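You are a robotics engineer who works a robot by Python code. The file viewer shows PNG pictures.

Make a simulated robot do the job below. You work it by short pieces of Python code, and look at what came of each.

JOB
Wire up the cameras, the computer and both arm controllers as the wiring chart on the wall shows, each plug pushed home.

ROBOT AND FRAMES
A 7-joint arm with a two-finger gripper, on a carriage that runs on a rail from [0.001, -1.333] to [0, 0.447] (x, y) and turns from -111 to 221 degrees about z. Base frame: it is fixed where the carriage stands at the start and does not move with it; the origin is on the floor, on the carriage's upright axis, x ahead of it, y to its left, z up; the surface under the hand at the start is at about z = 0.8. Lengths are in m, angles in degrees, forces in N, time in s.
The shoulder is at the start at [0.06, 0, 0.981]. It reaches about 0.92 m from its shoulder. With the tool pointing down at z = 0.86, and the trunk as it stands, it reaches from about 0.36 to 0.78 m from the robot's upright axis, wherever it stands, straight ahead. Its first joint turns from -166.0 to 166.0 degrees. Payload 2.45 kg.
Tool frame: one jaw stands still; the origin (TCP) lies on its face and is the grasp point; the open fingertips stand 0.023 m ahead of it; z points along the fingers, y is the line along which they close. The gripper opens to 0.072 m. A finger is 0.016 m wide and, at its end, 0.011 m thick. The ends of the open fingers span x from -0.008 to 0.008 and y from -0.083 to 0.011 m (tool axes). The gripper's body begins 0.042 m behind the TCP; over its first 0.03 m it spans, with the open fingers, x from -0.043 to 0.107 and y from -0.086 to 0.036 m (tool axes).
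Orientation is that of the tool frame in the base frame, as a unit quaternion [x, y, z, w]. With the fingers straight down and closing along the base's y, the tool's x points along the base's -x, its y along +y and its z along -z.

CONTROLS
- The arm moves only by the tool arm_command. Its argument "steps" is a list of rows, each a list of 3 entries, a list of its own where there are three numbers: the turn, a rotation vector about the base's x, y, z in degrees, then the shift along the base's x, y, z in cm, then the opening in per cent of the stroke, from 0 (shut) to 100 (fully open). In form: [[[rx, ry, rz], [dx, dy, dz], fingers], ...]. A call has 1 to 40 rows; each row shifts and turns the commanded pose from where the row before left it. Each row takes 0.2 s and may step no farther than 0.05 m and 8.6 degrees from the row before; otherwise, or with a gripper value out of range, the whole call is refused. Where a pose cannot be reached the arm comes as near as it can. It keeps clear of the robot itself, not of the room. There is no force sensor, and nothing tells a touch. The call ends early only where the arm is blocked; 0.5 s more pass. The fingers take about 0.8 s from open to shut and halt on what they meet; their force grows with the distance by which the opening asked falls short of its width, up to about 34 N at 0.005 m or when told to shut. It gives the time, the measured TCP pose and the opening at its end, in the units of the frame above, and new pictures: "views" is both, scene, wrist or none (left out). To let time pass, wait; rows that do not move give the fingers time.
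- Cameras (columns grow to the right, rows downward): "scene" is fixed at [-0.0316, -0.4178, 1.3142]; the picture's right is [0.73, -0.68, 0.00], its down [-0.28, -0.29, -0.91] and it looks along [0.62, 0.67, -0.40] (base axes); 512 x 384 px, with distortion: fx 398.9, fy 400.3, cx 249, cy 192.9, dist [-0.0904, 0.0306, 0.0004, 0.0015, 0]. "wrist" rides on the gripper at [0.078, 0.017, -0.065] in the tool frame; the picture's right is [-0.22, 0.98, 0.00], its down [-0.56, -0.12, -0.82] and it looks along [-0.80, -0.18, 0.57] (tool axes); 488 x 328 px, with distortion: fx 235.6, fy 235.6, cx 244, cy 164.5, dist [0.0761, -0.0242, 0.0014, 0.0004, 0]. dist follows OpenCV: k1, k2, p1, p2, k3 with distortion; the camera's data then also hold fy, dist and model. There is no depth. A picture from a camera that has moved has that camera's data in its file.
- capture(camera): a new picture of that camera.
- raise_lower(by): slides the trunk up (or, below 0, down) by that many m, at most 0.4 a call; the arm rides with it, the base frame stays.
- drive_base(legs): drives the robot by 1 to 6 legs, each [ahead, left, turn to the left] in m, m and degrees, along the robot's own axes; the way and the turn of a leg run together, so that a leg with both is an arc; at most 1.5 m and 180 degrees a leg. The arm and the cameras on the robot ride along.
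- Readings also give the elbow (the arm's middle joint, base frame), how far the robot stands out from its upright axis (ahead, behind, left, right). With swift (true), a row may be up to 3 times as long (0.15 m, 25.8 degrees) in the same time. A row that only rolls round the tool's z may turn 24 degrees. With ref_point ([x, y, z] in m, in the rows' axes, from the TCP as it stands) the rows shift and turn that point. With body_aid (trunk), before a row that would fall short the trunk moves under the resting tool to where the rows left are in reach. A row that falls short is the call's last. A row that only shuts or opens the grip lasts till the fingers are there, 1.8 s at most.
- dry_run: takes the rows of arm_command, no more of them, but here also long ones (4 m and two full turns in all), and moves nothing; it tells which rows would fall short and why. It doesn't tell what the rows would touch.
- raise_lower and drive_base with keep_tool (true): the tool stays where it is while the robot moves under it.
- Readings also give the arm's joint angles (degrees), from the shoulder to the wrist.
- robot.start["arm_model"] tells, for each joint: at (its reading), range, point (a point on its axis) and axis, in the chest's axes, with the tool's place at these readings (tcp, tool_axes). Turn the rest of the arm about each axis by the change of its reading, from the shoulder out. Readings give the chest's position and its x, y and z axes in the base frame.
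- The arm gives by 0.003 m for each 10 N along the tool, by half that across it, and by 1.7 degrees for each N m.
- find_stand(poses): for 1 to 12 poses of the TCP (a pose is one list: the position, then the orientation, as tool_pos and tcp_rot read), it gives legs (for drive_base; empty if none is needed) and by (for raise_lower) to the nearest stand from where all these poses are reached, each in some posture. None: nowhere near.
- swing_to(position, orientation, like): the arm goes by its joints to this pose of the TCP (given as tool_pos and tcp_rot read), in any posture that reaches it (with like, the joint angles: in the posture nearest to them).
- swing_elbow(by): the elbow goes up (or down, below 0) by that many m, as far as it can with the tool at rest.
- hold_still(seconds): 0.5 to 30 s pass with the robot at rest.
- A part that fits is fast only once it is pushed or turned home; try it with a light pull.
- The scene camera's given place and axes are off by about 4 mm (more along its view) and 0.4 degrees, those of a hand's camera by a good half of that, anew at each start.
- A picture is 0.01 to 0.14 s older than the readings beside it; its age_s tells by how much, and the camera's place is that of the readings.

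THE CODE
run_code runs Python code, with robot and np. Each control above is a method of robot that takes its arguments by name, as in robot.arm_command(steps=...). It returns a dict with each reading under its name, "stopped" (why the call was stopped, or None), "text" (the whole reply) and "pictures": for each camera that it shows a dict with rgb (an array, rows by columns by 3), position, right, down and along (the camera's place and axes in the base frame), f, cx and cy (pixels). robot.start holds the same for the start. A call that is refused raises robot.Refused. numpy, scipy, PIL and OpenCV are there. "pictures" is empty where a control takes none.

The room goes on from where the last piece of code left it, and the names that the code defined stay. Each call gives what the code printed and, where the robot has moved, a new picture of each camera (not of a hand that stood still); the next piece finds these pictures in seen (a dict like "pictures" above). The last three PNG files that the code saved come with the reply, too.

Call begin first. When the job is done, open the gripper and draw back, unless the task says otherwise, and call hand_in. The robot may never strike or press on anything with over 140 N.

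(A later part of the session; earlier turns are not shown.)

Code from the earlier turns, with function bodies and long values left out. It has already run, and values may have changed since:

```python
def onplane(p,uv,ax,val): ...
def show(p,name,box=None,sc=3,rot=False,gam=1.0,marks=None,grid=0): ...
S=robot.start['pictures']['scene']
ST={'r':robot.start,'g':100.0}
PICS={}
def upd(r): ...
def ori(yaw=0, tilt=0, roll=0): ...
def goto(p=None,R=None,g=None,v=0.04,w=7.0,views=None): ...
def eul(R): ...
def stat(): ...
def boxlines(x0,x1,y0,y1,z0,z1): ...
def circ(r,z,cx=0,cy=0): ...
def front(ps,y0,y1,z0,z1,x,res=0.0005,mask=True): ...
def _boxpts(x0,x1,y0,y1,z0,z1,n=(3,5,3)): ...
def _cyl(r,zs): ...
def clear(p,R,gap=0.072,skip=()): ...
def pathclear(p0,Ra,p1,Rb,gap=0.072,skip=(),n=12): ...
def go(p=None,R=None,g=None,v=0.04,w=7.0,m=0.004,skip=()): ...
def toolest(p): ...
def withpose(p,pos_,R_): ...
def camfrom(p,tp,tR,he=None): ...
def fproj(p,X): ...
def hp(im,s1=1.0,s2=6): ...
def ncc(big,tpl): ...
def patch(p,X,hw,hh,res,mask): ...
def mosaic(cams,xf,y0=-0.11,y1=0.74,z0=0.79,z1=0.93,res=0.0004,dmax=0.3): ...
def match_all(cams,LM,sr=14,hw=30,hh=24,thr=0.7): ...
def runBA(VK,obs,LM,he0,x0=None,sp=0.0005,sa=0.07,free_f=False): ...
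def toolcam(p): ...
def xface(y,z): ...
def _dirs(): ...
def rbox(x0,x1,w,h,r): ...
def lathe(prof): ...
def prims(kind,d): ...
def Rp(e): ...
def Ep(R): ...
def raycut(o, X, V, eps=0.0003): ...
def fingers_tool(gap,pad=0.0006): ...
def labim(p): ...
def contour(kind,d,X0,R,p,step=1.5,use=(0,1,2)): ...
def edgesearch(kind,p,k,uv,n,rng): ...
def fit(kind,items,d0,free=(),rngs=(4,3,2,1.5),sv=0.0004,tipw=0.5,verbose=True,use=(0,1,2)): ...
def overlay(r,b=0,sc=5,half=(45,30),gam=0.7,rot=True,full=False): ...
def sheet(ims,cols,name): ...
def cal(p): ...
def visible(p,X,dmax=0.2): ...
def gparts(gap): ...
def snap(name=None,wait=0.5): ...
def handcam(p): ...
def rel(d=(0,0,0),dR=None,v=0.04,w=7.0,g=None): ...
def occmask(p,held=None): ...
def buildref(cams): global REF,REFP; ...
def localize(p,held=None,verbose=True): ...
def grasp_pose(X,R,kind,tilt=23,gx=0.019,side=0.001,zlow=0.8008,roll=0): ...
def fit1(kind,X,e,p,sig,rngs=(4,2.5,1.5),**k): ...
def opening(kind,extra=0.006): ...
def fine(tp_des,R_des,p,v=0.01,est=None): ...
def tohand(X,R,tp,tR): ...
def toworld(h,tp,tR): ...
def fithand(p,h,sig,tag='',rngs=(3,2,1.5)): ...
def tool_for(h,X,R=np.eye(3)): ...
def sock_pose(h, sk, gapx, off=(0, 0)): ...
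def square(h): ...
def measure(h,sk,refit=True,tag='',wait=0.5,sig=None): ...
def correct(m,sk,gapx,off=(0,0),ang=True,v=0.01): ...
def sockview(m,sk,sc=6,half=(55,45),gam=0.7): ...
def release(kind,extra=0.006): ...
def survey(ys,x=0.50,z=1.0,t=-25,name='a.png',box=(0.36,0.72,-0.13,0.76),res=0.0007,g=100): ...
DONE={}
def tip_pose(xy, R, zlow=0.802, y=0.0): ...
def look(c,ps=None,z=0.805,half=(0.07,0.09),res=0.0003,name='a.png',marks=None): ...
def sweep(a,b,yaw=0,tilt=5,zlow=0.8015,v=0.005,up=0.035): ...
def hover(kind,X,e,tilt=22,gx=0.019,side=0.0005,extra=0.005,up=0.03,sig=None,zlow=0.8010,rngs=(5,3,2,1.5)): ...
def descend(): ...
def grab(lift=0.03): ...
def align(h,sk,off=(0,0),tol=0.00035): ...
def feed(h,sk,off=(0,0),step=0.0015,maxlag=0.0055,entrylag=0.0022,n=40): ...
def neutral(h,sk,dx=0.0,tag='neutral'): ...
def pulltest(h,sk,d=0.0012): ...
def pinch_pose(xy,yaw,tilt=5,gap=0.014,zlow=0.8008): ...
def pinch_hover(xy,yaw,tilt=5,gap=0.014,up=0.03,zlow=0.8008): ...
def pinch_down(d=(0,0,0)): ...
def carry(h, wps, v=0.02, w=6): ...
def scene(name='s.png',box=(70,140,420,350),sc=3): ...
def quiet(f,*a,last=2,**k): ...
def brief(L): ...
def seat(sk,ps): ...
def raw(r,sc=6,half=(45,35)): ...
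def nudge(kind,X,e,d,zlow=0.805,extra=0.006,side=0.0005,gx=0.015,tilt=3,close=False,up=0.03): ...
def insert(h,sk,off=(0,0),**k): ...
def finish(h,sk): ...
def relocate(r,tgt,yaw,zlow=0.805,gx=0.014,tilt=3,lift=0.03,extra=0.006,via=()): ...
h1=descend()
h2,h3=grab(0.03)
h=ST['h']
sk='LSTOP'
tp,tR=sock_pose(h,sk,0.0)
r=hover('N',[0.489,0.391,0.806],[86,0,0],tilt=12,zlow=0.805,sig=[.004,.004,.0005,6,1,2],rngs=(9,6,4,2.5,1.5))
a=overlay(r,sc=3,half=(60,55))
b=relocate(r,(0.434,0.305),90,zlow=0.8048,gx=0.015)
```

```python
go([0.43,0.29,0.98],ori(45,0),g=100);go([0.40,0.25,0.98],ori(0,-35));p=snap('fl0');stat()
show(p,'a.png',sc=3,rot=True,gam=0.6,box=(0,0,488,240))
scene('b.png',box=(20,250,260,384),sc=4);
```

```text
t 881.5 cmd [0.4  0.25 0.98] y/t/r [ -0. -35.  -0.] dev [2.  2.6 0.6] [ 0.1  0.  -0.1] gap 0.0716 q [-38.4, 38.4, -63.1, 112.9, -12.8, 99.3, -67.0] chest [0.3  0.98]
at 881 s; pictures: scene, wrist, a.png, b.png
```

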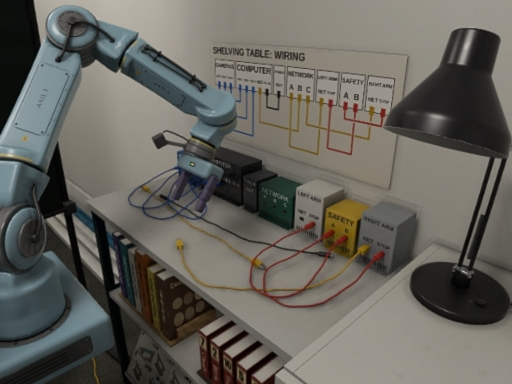

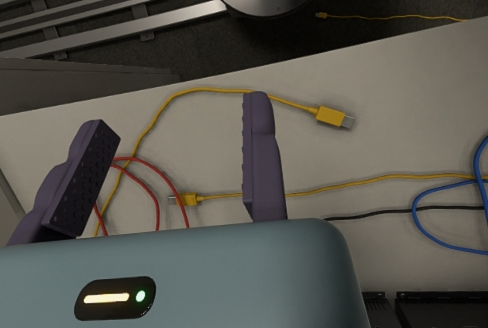

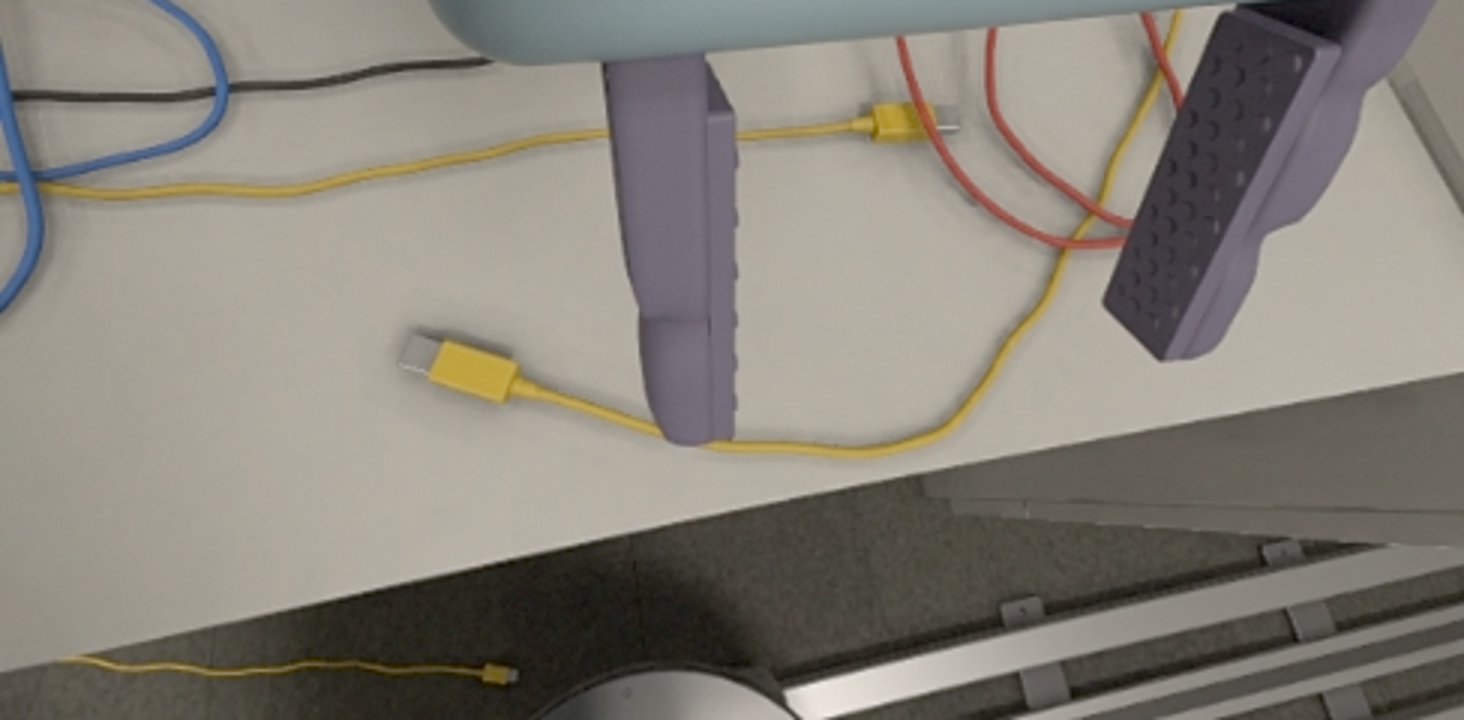

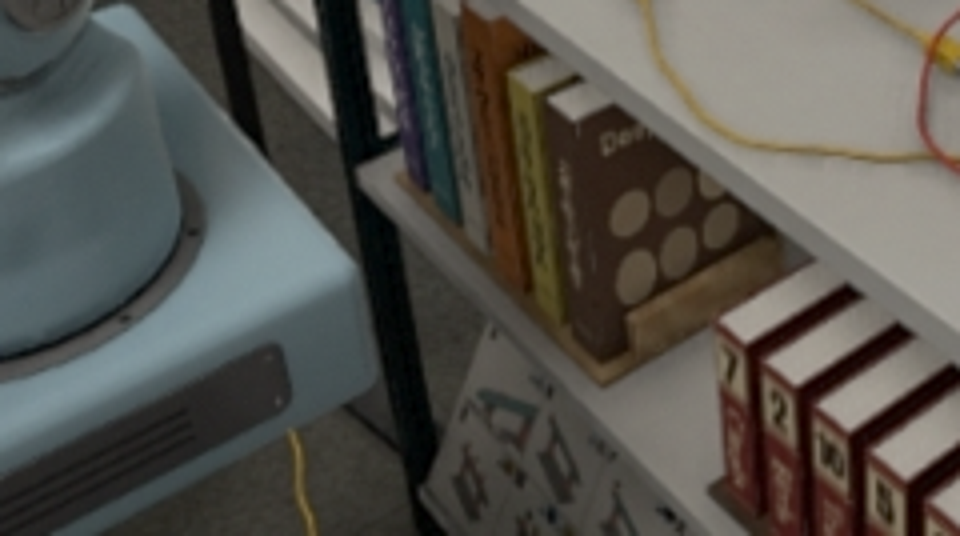

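```python
q=cal(PICS['fl0'])
for uv in [(318,15),(326,15),(380,17),(420,16),(462,20)]: print(onplane(q,uv,2,0.004))
print(onplane(S,(95,370),2,0.003))
go([0.52,0.2,0.97],ori(0,-15))
go([0.56,0.13,0.93],ori(0,-20));p=snap()
look((0.58,0.17),half=(0.08,0.12),res=0.0004,z=0.802);
```

```text
[0.2051 0.4492 0.004 ]
[0.2116 0.4774 0.004 ]
[0.2605 0.6605 0.004 ]
[0.2875 0.7888 0.004 ]
[0.3301 0.9195 0.004 ]
[0.3004 0.8697 0.003 ]
at 884 s; pictures: scene, wrist, a.png
```

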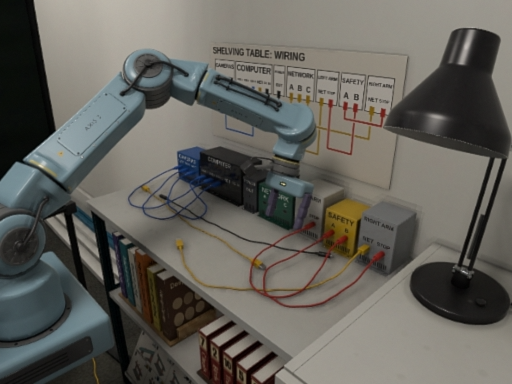

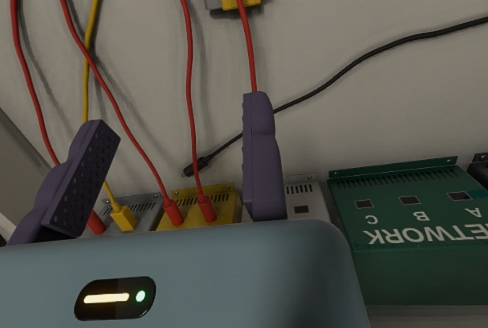

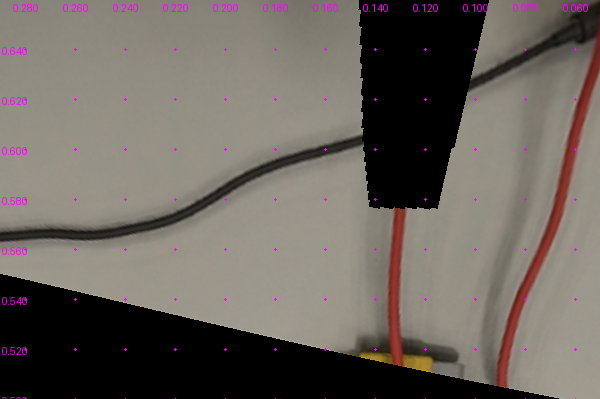

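```python
p=pinch_hover((0.5985,0.167),-76,tilt=5,gap=0.014,up=0.03)
p=pinch_down()
assert 0.0015<p['gap']<0.004
c0=ST['cp'].copy()
go(c0+[0,0.01,0.005],v=0.005,m=-0.001);go(c0+[0.0,0.07,0.02],ori(-80,5),v=0.008);go(c0+[0.0,0.135,0.04],ori(-85,5),v=0.008)
a=scene(None,sc=2,box=(130,160,400,340))
go(c0+[-0.01,0.14,0.14],ori(-90,5),v=0.012)
b=scene(None,sc=2,box=(130,160,400,340));sheet([a,b],2,'a.png');stat()
```

```text
pinch gap 0.0027
t 900.1 cmd [0.5933 0.3077 0.9632] y/t/r [-90.   5.  -0.] dev [1.5 1.5 0.5] [ 0.2 -0.3 -0.2] gap 0.0027 q [-45.7, 66.6, -89.2, 93.5, 32.1, 101.5, 11.7] chest [0.299 0.981]
at 901 s; pictures: scene, wrist, a.png
```

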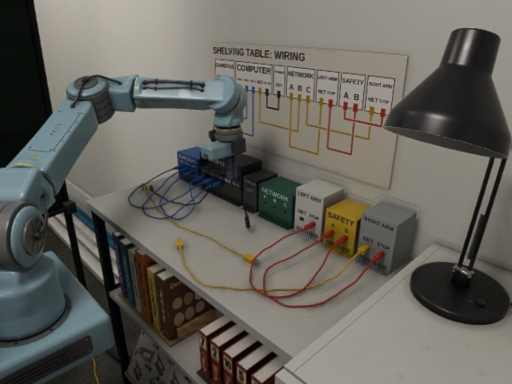

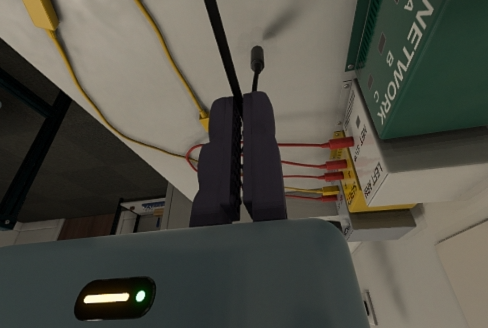

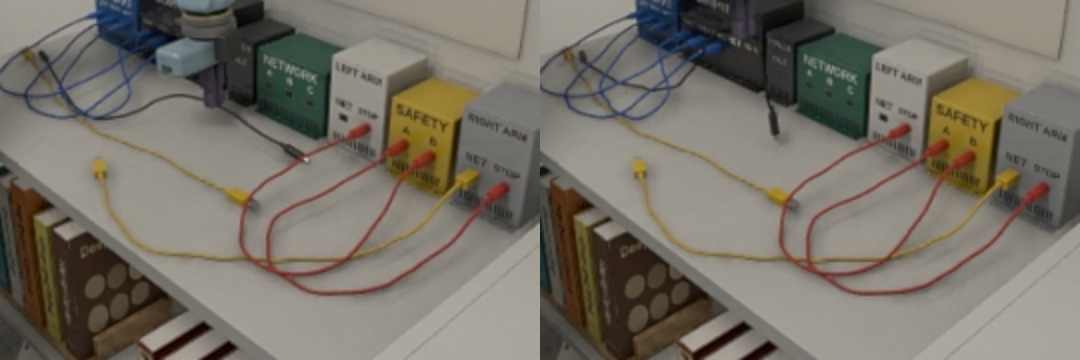

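```python
go([0.585,0.28,1.01],ori(-92,5),v=0.012);go([0.54,0.14,1.01],ori(-97,5),v=0.008)
a=scene(None,sc=2,box=(110,130,400,340))
go([0.49,0.02,1.01],ori(-100,5),v=0.008)
b=scene(None,sc=2,box=(110,130,400,340));sheet([a,b],2,'a.png');stat()
```

```text
t 915.2 cmd [0.49 0.02 1.01] y/t/r [-100.    5.    0.] dev [3.3 2.1 0.1] [ 0.2  0.1 -0.2] gap 0.0027 q [-14.4, 56.3, -86.5, 95.4, 25.8, 95.5, -6.4] chest [0.301 0.98 ]
at 916 s; pictures: scene, wrist, a.png
```

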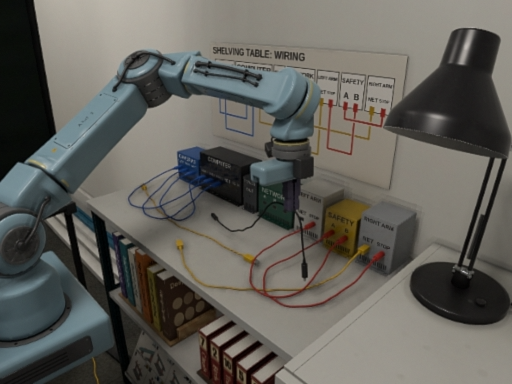

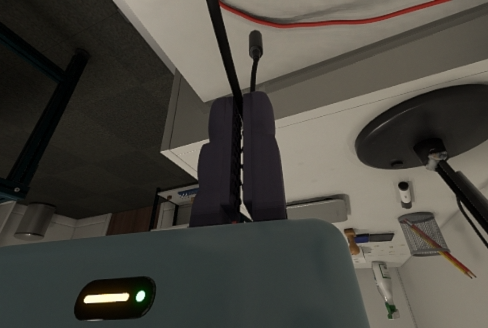

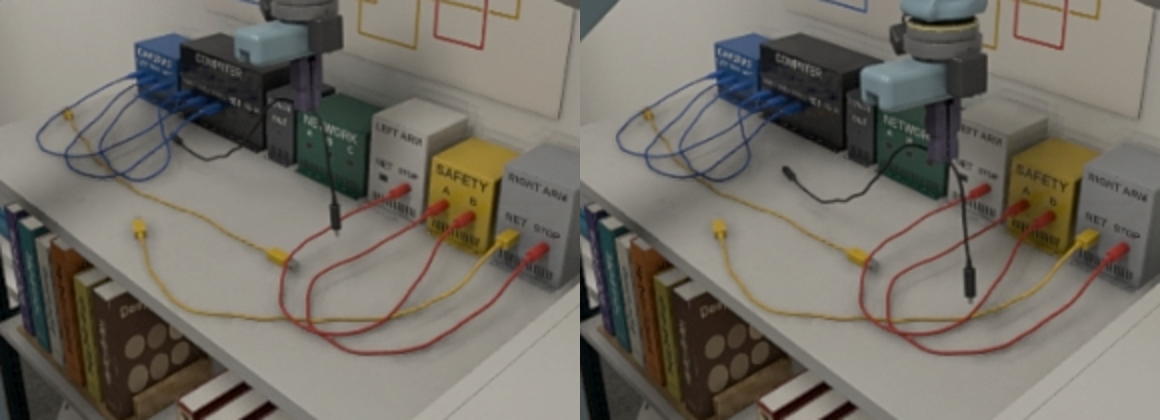

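```python
go([0.445,-0.015,0.975],ori(-95,5),v=0.008)
a=scene(None,sc=2,box=(170,170,400,370))
go([0.435,-0.005,0.93],ori(-92,5),v=0.006);go([0.43,0.035,0.875],ori(-90,5),v=0.006);go([0.428,0.05,0.84],ori(-90,5),v=0.006)
b=scene(None,sc=2,box=(170,170,400,370));p=snap();sheet([a,b],2,'a.png');stat()
```

```text
t 928.8 cmd [0.428 0.05  0.84 ] y/t/r [-90.   5.   0.] dev [ 1.7  2.1 -0.4] [ 0.3 -0.  -0.4] gap 0.0027 q [-16.4, 65.4, -75.7, 119.7, 54.6, 72.7, -26.8] chest [0.3   0.981]
at 929 s; pictures: scene, wrist, a.png
```

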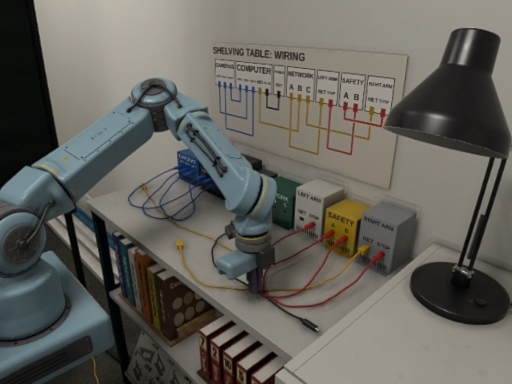

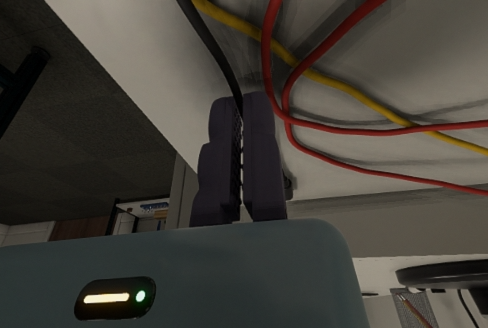

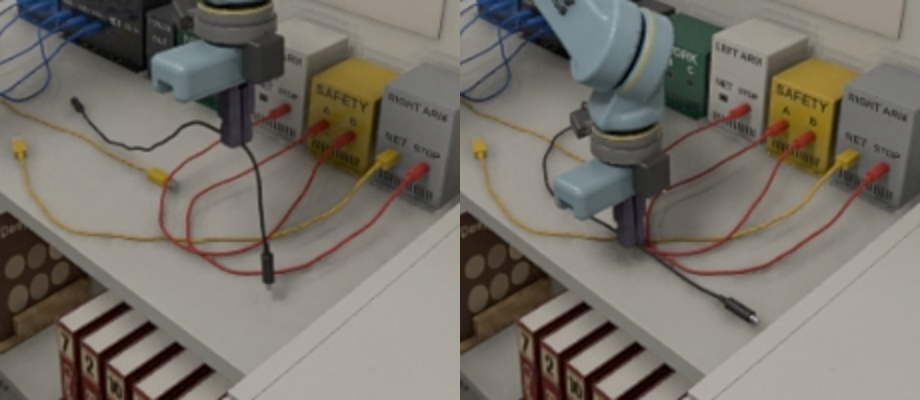

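```python
go([0.428,0.052,0.832],v=0.004);goto(g=17);rel([0.003,0,0]);rel([0,0,0.06],v=0.012)
go([0.46,0.05,0.96],ori(0,-20),g=100)
survey([0.0,0.16,0.32,0.48],x=0.46,z=0.96,res=0.0007,box=(0.36,0.68,-0.12,0.62));
```

```text
at 940 s; pictures: scene, wrist, a.png
```

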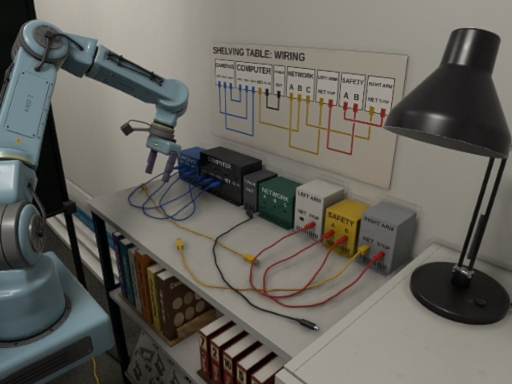

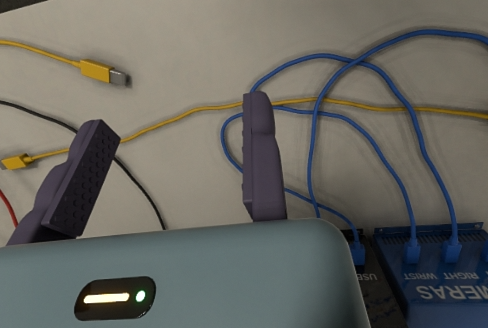

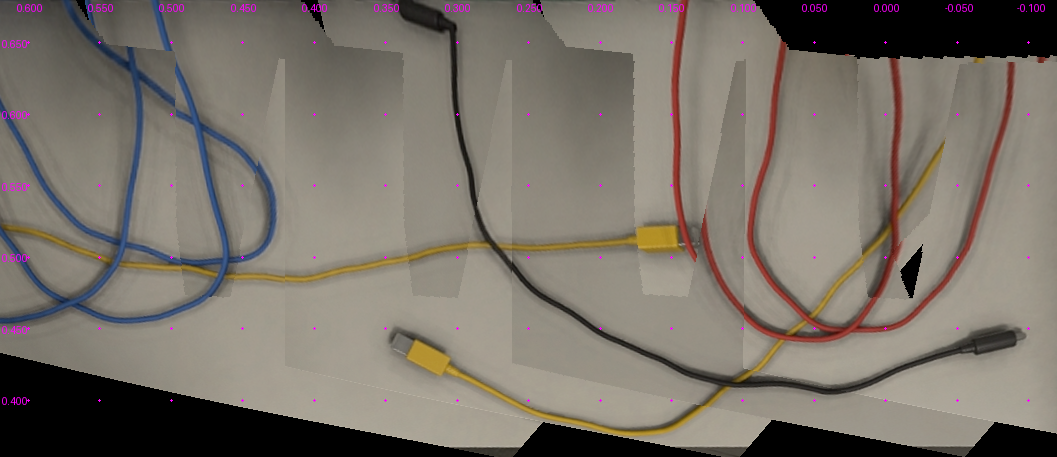

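```python
go([0.60,0.28,0.93],ori(0,-5),g=60);p=snap()
look((0.63,0.32),half=(0.06,0.07),res=0.0003,z=0.803);
```

```text
at 943 s; pictures: scene, wrist, a.png
```

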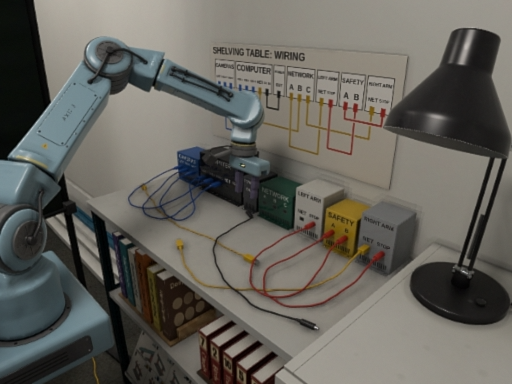

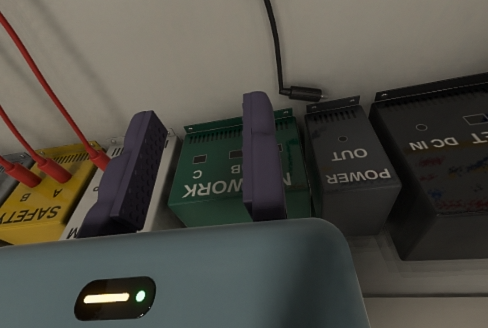

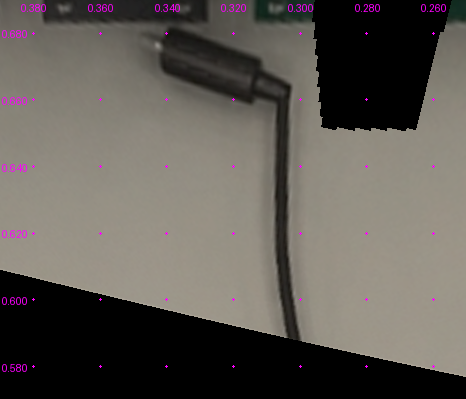

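```python
p=pinch_hover((0.628,0.3055),0,tilt=12,gap=0.014,up=0.03)
p=pinch_down()
assert 0.0015<p['gap']<0.004
c0=ST['cp'].copy()
go(c0+[-0.005,0.0,0.004],v=0.005,m=-0.001);go(c0+[-0.04,0.015,0.006],ori(15,12),v=0.006);go(c0+[-0.065,0.042,0.004],ori(35,12),v=0.006,m=0)
goto(g=17);rel(ST['cR'][:,1]*0.003);rel([0,0,0.05],v=0.012)
go([0.56,0.31,0.92],ori(0,-15),g=60);p=snap()
look((0.57,0.36),half=(0.07,0.08),res=0.0003,z=0.805);
```

```text
pinch gap 0.0028
Traceback (most recent call last):
  File "code95", line 6, in <module>
    go(c0+[-0.005,0.0,0.004],v=0.005,m=-0.001);go(c0+[-0.04,0.015,0.006],ori(15,12),v=0.006);go(c0+[-0.065,0.042,0.004],ori(35,12),v=0.006,m=0)
                                               ~~^^^^^^^^^^^^^^^^^^^^^^^^^^^^^^^^^^^^^^^^^^^
RuntimeError: too close (0.003, 'finger', 'shelf')
at 949 s; pictures: scene, wrist
```

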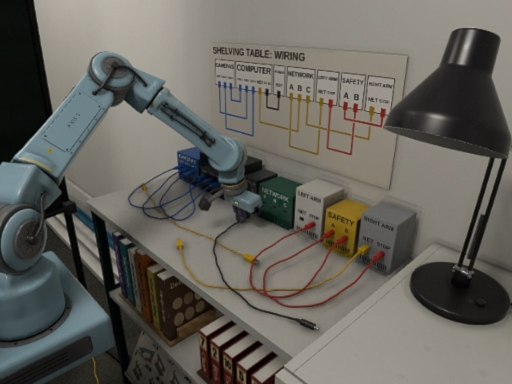

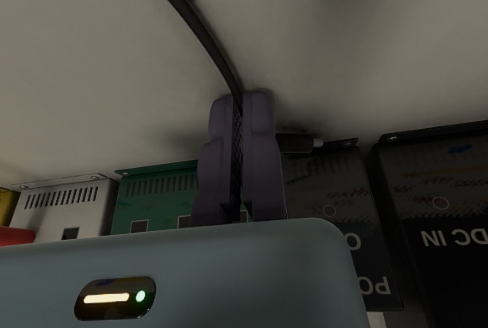

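```python
go(c0+[-0.04,0.015,0.006],ori(15,12),v=0.006,m=0);go(c0+[-0.065,0.042,0.004],ori(35,12),v=0.006,m=0)
goto(g=17);rel(ST['cR'][:,1]*0.003);rel([0,0,0.05],v=0.012)
go([0.56,0.31,0.92],ori(0,-15),g=60);p=snap()
look((0.57,0.36),half=(0.07,0.08),res=0.0003,z=0.805);
```

```text
at 958 s; pictures: scene, wrist, a.png
```

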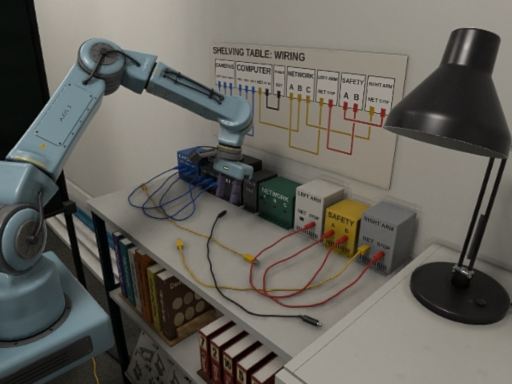

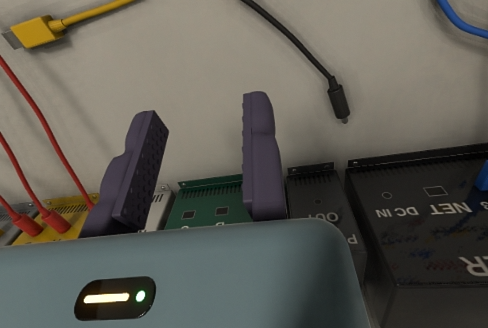

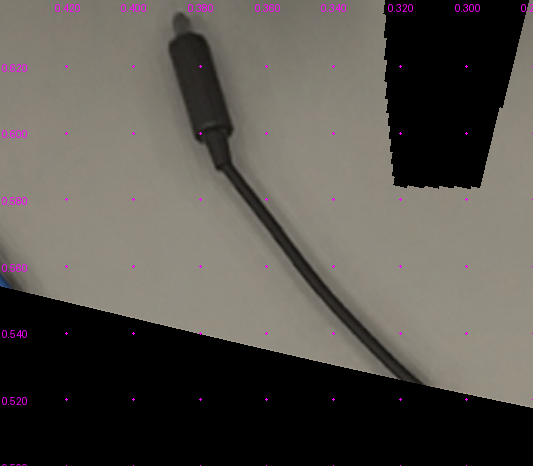

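```python
r0=fit1('D',[0.628,0.384,0.806],[16,0,0],cal(p),[.003,.003,.0003,5,1,0.01]);print(r0['X'],r0['e'])
r=hover('D',r0['X'],[r0['e'][0],0,0],tilt=23,gx=0.0195,sig=[.003,.003,.0003,4,0.7,0.01],zlow=0.8004)
assert abs(r['dx'][:2]).max()<4
h1=descend()
a=[overlay(q,sc=4,half=(45,45),gam=0.5) for q in (r,h1)];sheet(a,2,'a.png')
assert abs(h1['dx'][:3]).max()<2
h2,h3=grab(0.03);h=ST['h']
sheet(a+[overlay(h3,sc=4,half=(45,45),gam=0.5)],3,'a.png')
```

```text
D n 70 rms 0.21 
[0.6261 0.3836 0.806 ] [16.7084  0.0221 -0.    ]
D n 99 rms 0.51 
  plug [0.626  0.3826 0.8061] [16.6  0.3  0. ] dx [-0.4 -0.9  0.1 -0.1  0.3  0. ] clear (0.0326, 'cam', 'shelf')
  down err [-1.6  1.7  0.7]
  hand open X [ 18.4   -8.05 -28.07] e [ -0.18 -22.36  -0.17] dx [-0.13 -0.52  0.22 -0.02  0.12 -0.  ] gap 0.0167
  hand closed X [ 18.19  -4.63 -28.14] e [ -0.02 -21.63  -0.01] dx [-0.17 -0.03 -0.15 -0.02  0.73  0.  ] gap 0.0107
  hand lifted X [ 18.17  -4.55 -28.18] e [  0.01 -21.8    0.  ] dx [-0.    0.07 -0.04  0.01 -0.17 -0.  ] gap 0.0107
at 968 s; pictures: scene, wrist, a.png
```

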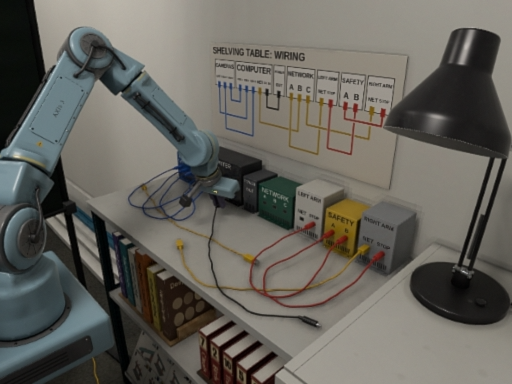

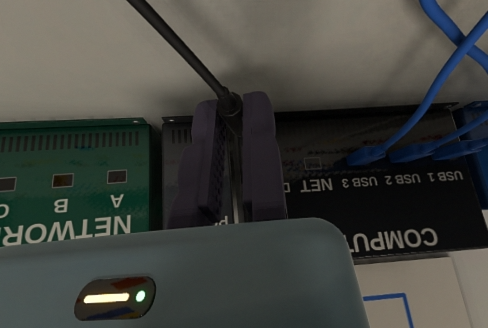

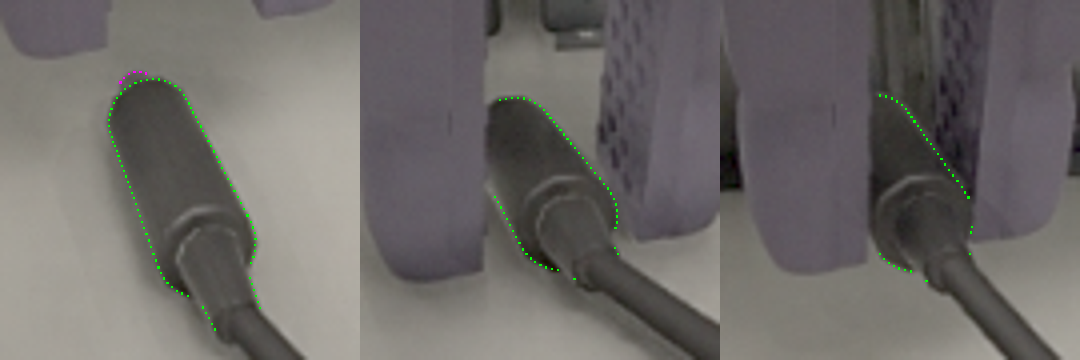

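```python
h['R']=Rp([0,-22.0,0]);sk='DC';HSIG=[.00005,.00005,.00005,0.02,0.05,0.02]
tp,tR=sock_pose(h,sk,0.0);print(clear(tp,tR,0.02)[:2])
carry(h,[(0.65,0.41,0.85,0),(0.668,0.413,0.846,0)],v=0.012,w=5)
ok=insert(h,sk)
sheet([ST['ia'],scene(None,sc=2,box=(140,170,400,350))],2,'a.png')
```

```text
[(0.0043, 'motor', 'comp'), (0.0112, 'finger', 'comp')]
a gap 10.58 tip x -1.08 y 0.22 z -0.24 | ang [-0.3  0.1  0.3] | inhand [ 0. -0.  0. -0.] | lag [2.37 1.75 0.28] n 18
f gap -0.70 tip x 10.20 y -0.11 z -0.02 | ang [-0.4 -0.5  0.3] | inhand [ 0. -0.  0. -0.] | lag [-2.64  1.57  0.6 ] n 17
f g9.20(0.24,0.69)L-0.5 f g8.51(-0.10,0.11)L0.3 f g7.40(-0.07,0.07)L0.7 f g6.27(-0.04,0.07)L1.1 f g5.10(-0.05,0.06)L1.4 f g4.58(-0.06,0.06)L2.3 f g4.07(-0.09,0.07)L3.2 f g1.93(-0.09,0.05)L2.6 f g-0.33(-0.11,0.02)L1.9 f g-0.70(-0.11,0.00)L3.0 f g-0.70(-0.11,-0.02)L4.4
=> home
firm gap -0.69 tip x 10.19 y -0.11 z -0.03 | ang [-0.4 -0.6  0.3] | inhand [ 0. -0.  0. -0.] | lag [-4.11  1.63  0.65] n 17
neutral gap -0.71 tip x 10.21 y -0.11 z 0.05 | ang [-0.3  0.1  0.3] | inhand [ 0. -0.  0. -0.] | lag [1.3  1.58 0.37] n 17
ne g-0.70(-0.11,0.04)L0.2 pu g-0.71(-0.11,0.07)L-0.9 pr g-0.71(-0.10,0.03)L2.1 ne g-0.71(-0.11,0.05)L0.5
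pull ok True
at 992 s; pictures: scene, wrist, a.png
```

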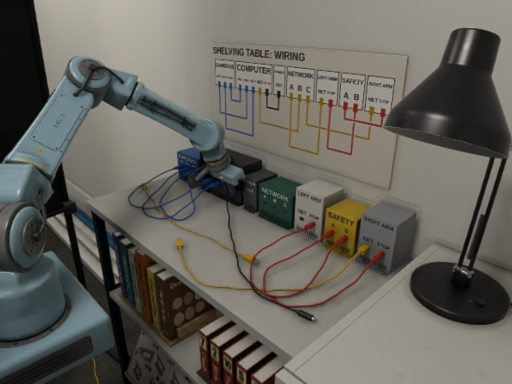

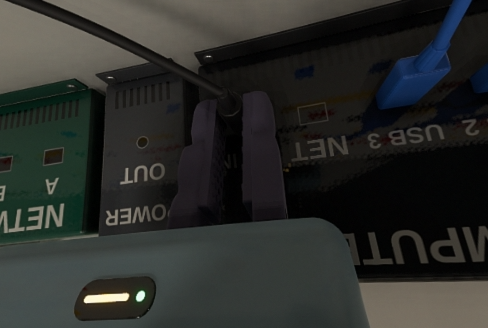

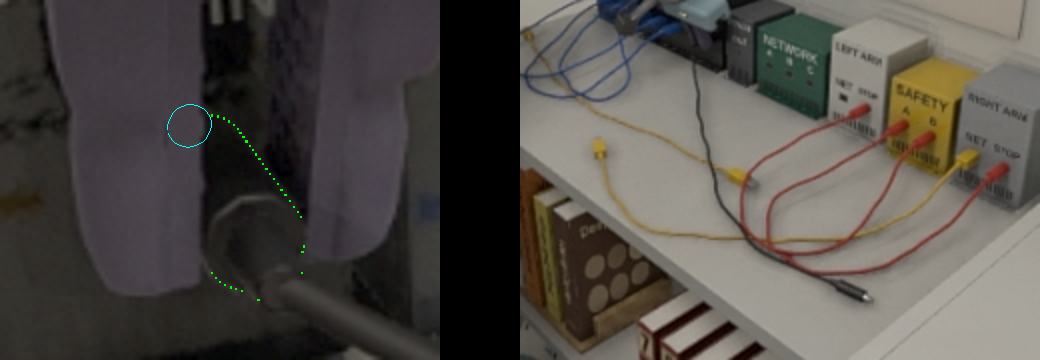

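```python
release('D');DONE[sk]='KL'
go([0.55,0.3,0.96],ori(0,-15),g=100);go([0.46,-0.01,0.95],ori(0,-25));go([0.46,-0.01,0.91],ori(0,-25));p=snap()
look((0.46,-0.03),half=(0.07,0.08),res=0.0003,z=0.805);
```

```text
at 1001 s; pictures: scene, wrist, a.png
```

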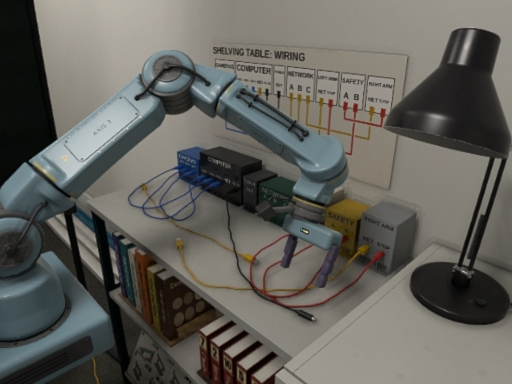

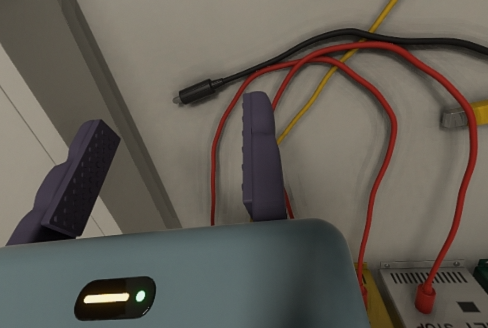

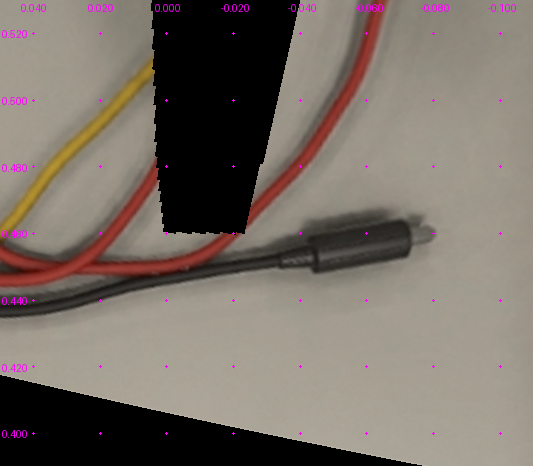

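```python
r0=fit1('D',[0.459,-0.073,0.806],[-81,0,0],cal(p),[.003,.003,.0003,5,1,0.01]);print(r0['X'],r0['e'])
r=hover('D',r0['X'],[r0['e'][0],0,0],tilt=23,gx=0.019,sig=[.003,.003,.0003,4,0.7,0.01],zlow=0.8002)
assert abs(r['dx'][:2]).max()<4
h1=descend()
a=[overlay(q,sc=4,half=(45,45),gam=0.5) for q in (r,h1)];sheet(a,2,'a.png')
assert abs(h1['dx'][:3]).max()<2
h2,h3=grab(0.03);h=ST['h']
sheet(a+[overlay(h3,sc=4,half=(45,45),gam=0.5)],3,'a.png')
```

```text
D n 78 rms 0.54 
[ 0.4585 -0.0708  0.8059] [-79.6904   0.1023  -0.    ]
D n 84 rms 0.49 
  plug [ 0.4588 -0.0699  0.8059] [-80.    0.1   0. ] dx [-0.7  0.5 -0.  -0.3  0.1  0. ] clear (0.0324, 'cam', 'shelf')
  down err [-0.1  0.5  0.7]
  hand open X [ 18.35  -6.49 -27.52] e [  0.37 -23.03   0.33] dx [ 0.49 -0.2   0.79  0.24 -0.04 -0.  ] gap 0.0168
  hand closed X [ 18.54  -4.18 -27.54] e [ -0.02 -23.    -0.01] dx [ 0.19  0.72  0.06 -0.02  0.02 -0.  ] gap 0.011
  hand lifted X [ 18.59  -4.1  -27.53] e [  0.02 -23.11   0.01] dx [ 0.03  0.08  0.03  0.02 -0.11 -0.  ] gap 0.011
at 1012 s; pictures: scene, wrist, a.png
```

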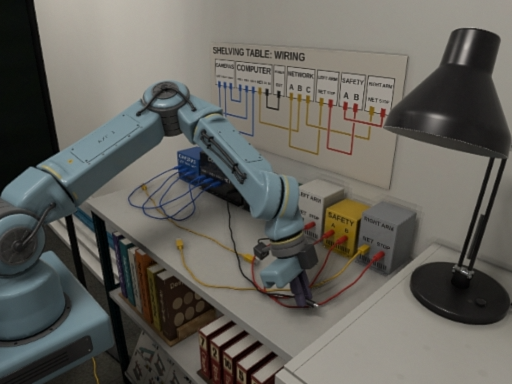

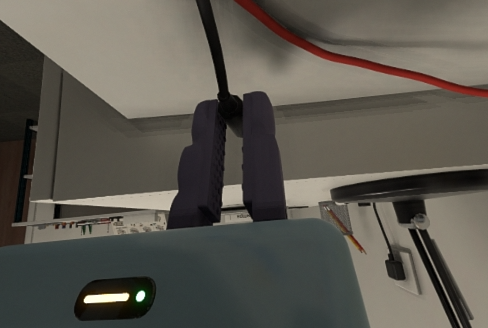

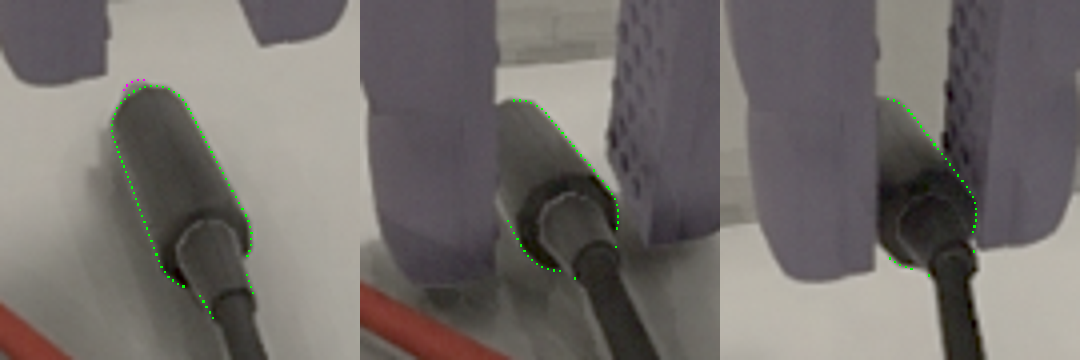

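```python
h['X'][1]=-0.0044;sk='OUT'
carry(h,[(0.47,-0.02,0.90,-75),(0.53,0.08,0.98,-55),(0.61,0.24,1.0,-15),(0.63,0.40,0.99,0),(0.635,0.50,0.96,0),(0.64,0.46,0.92,0),(0.65,0.36,0.89,0)],v=0.015,w=5)
scene('a.png',sc=3,box=(110,130,340,310));
```

```text
at 1027 s; pictures: scene, wrist, a.png
```

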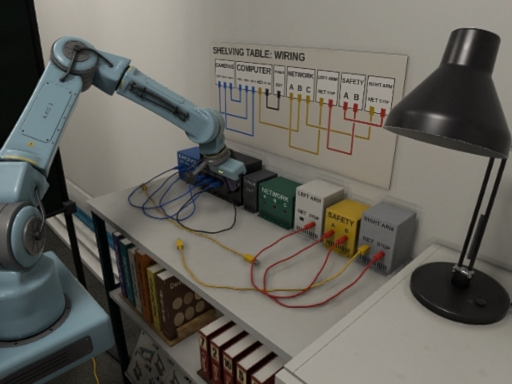

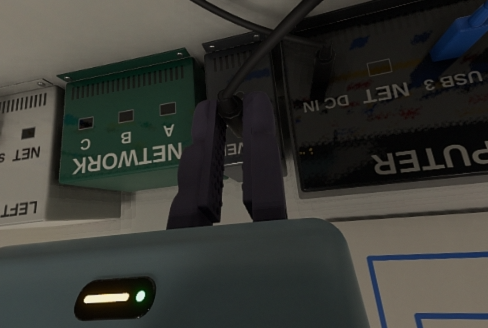

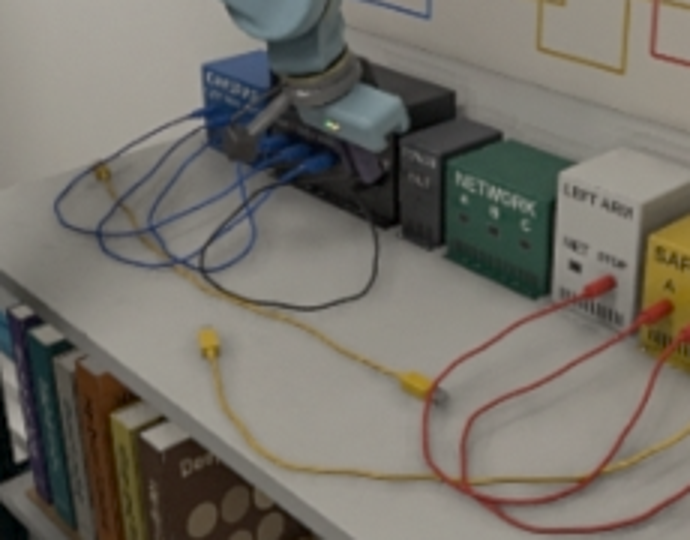

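```python
carry(h,[(0.668,0.353,0.87,0),(0.672,0.352,0.847,0)],v=0.008,w=5)
ok=insert(h,sk)
sheet([ST['ia'],scene(None,sc=2,box=(140,170,400,350))],2,'a.png')
```

```text
a gap 10.88 tip x -1.38 y -0.81 z -0.53 | ang [-0.2  0.1 -0.2] | inhand [-0. -0.  0. -0.] | lag [ 2.84  0.7  -0.45] n 22
f gap 1.01 tip x 8.49 y 0.12 z 0.35 | ang [-0.2 -0.5 -0.2] | inhand [-0. -0.  0. -0.] | lag [-2.1   1.24  0.57] n 21
f g10.27(0.11,0.34)L0.4 f g9.13(0.08,0.34)L0.8 f g8.04(0.08,0.33)L1.1 f g6.97(0.11,0.33)L1.5 f g6.27(0.12,0.34)L2.3 f g5.80(0.09,0.34)L3.3 f g3.70(0.10,0.34)L2.7 f g2.65(0.11,0.35)L3.2 f g1.04(0.11,0.36)L3.1 f g1.01(0.12,0.35)L4.5
=> home
firm gap 0.99 tip x 8.51 y 0.12 z 0.34 | ang [-0.2 -0.6 -0.2] | inhand [-0. -0. -0.  0.] | lag [-3.53  1.25  0.66] n 21
neutral gap 0.99 tip x 8.51 y 0.11 z 0.41 | ang [-0.1 -0.3 -0.1] | inhand [-0. -0.  0. -0.] | lag [ 1.91  1.23 -0.03] n 21
ne g1.01(0.11,0.40)L0.2 pu g1.03(0.13,0.40)L-1.0 pr g0.99(0.10,0.38)L2.0 ne g0.99(0.11,0.41)L0.5
pull ok True
at 1051 s; pictures: scene, wrist, a.png
```

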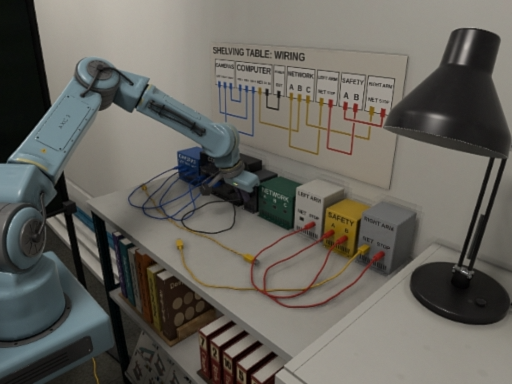

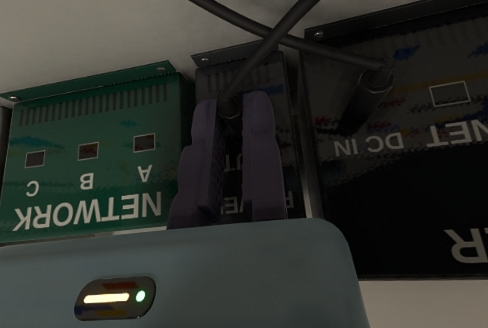

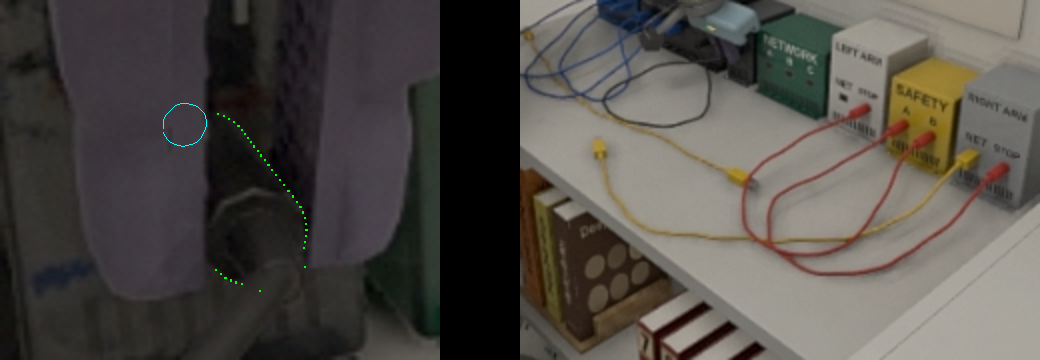

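```python
release('D');DONE[sk]='KR';HSIG=[.0003,.0005,.0003,0.15,0.4,0.15]
go([0.54,0.35,0.97],ori(0,-20),g=100)
survey([0.60,0.45,0.29,0.12],x=0.47,z=0.96,res=0.0007,box=(0.37,0.70,0.05,0.76));
```

```text
at 1062 s; pictures: scene, wrist, a.png
```

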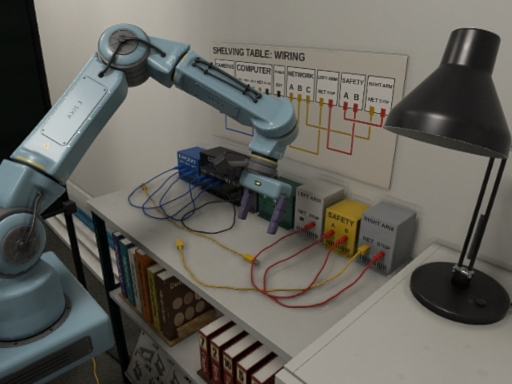

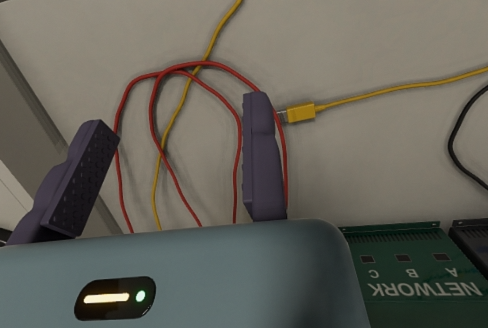

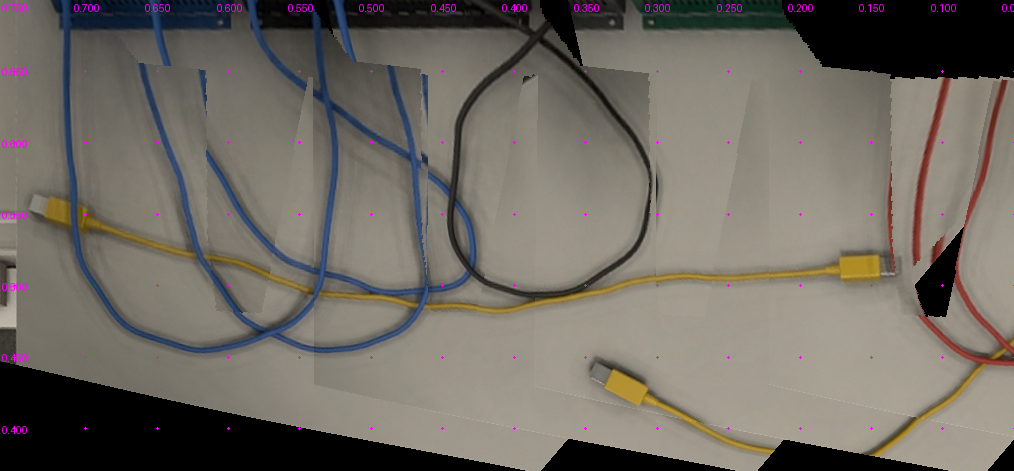

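```python
NS=[.003,.003,.0004,4,0.7,1]
r=hover('N',[0.514,0.144,0.806],[-90,0,0],tilt=22,gx=0.0195,sig=NS,rngs=(8,5,3,1.5))
a=[overlay(r,sc=3,half=(60,50))];a[0].save('a.png')
assert abs(r['dx'][:2]).max()<4
h1=descend();assert abs(h1['dx'][:3]).max()<2
h2,h3=grab(0.002);h=ST['h']
rel([0,0.02,0.002],v=0.005);rel([0,0.003,0.05],v=0.01);p=snap()
h3=fithand(p,h,[.0004,.0006,.0004,.2,1,.2],'up');h=square(h3)
a+=[overlay(h3,sc=3,half=(60,50))]
carry(h,[(0.49,0.10,0.92,-92),(0.46,-0.05,0.95,-92)],v=0.008)
a+=[scene(None,sc=2,box=(110,150,400,330))];sheet(a,3,'a.png')
```

```text
N n 120 rms 0.48 
  plug [0.513  0.1423 0.8062] [-87.9  -0.   -0. ] dx [ 1.7 -1.   0.2  2.1 -0.  -0. ] clear (0.0353, 'cam', 'shelf')
  down err [-0.8  0.5  1.4]
  hand open X [ 18.05  -7.19 -28.61] e [  0.58 -21.74   0.27] dx [-0.17  0.15 -0.01  0.14  0.09 -0.06] gap 0.0201
  hand closed X [ 18.54  -6.03 -28.19] e [ -0.   -22.17  -0.02] dx [ 0.3   0.42  0.58 -0.   -0.43 -0.01] gap 0.0141
  hand lifted X [ 18.59  -5.93 -28.08] e [  0.04 -22.16  -0.  ] dx [ 0.    0.1   0.11  0.04  0.   -0.02] gap 0.0141
  hand up X [ 18.86  -5.98 -27.74] e [  0.   -21.66  -0.03] dx [ 0.12 -0.04  0.42  0.    0.5  -0.03] gap 0.0138
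at 1083 s; pictures: scene, wrist, a.png
```

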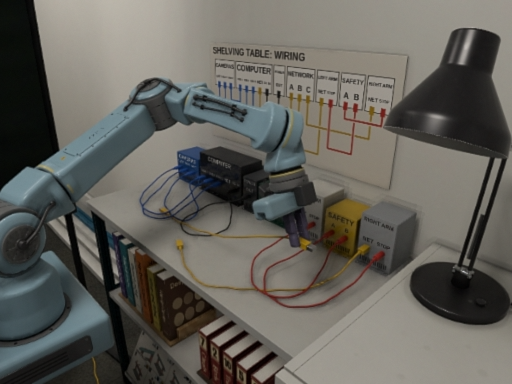

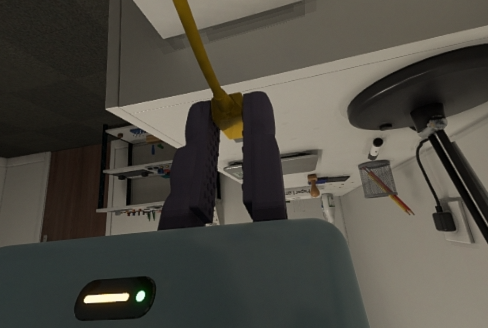

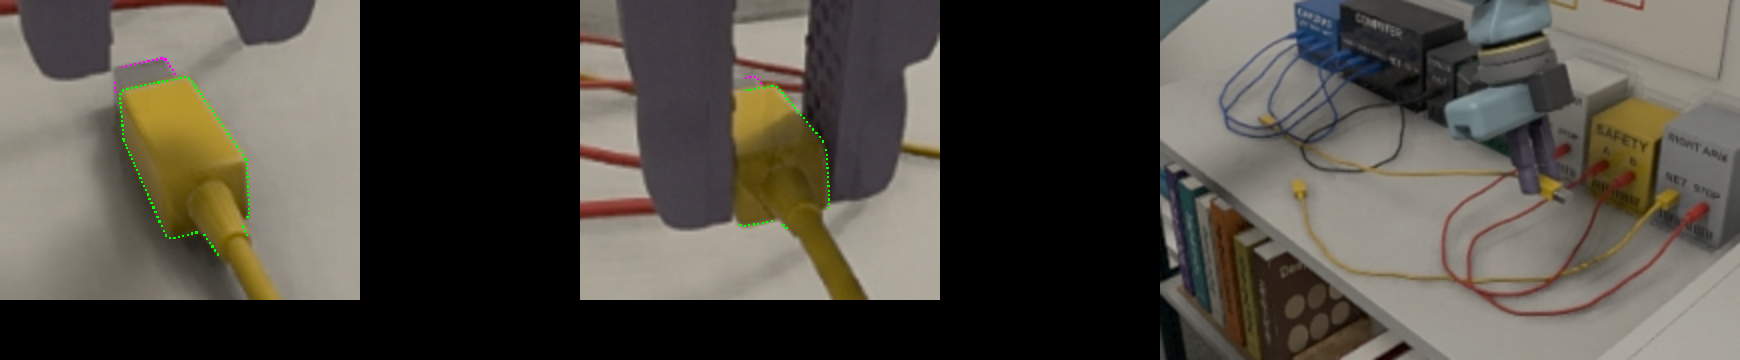

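```python
carry(h,[(0.43,-0.07,1.02,-92)],v=0.006)
a=scene(None,sc=4,box=(125,175,265,275))
carry(h,[(0.41,-0.07,1.07,-92)],v=0.005)
b=scene(None,sc=4,box=(125,175,265,275));sheet([a,b],2,'a.png')
```

```text
at 1089 s; pictures: scene, wrist, a.png
```

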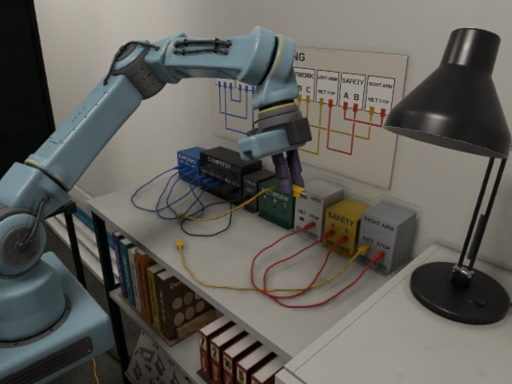

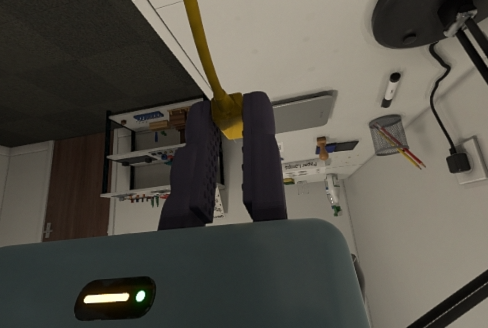

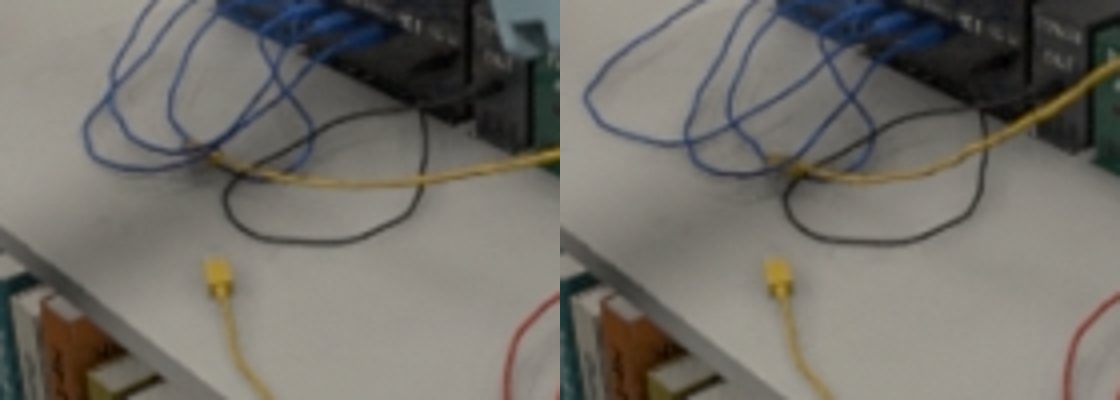

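```python
carry(h,[(0.385,-0.07,1.10,-95)],v=0.004)
upd(robot.hold_still(seconds=1))
b=scene('a.png',sc=4,box=(125,150,305,285));stat()
```

```text
t 1093.1 cmd [ 0.3934 -0.0429  1.1188] y/t/r [-95.   21.7  -0. ] dev [ 2.2  0.6 -0. ] [ 0.  -0.1 -0.1] gap 0.0138 q [-15.4, 51.4, -102.9, 99.2, 22.9, 86.1, -19.7] chest [0.3   0.979]
at 1093 s; pictures: scene, wrist, a.png
```

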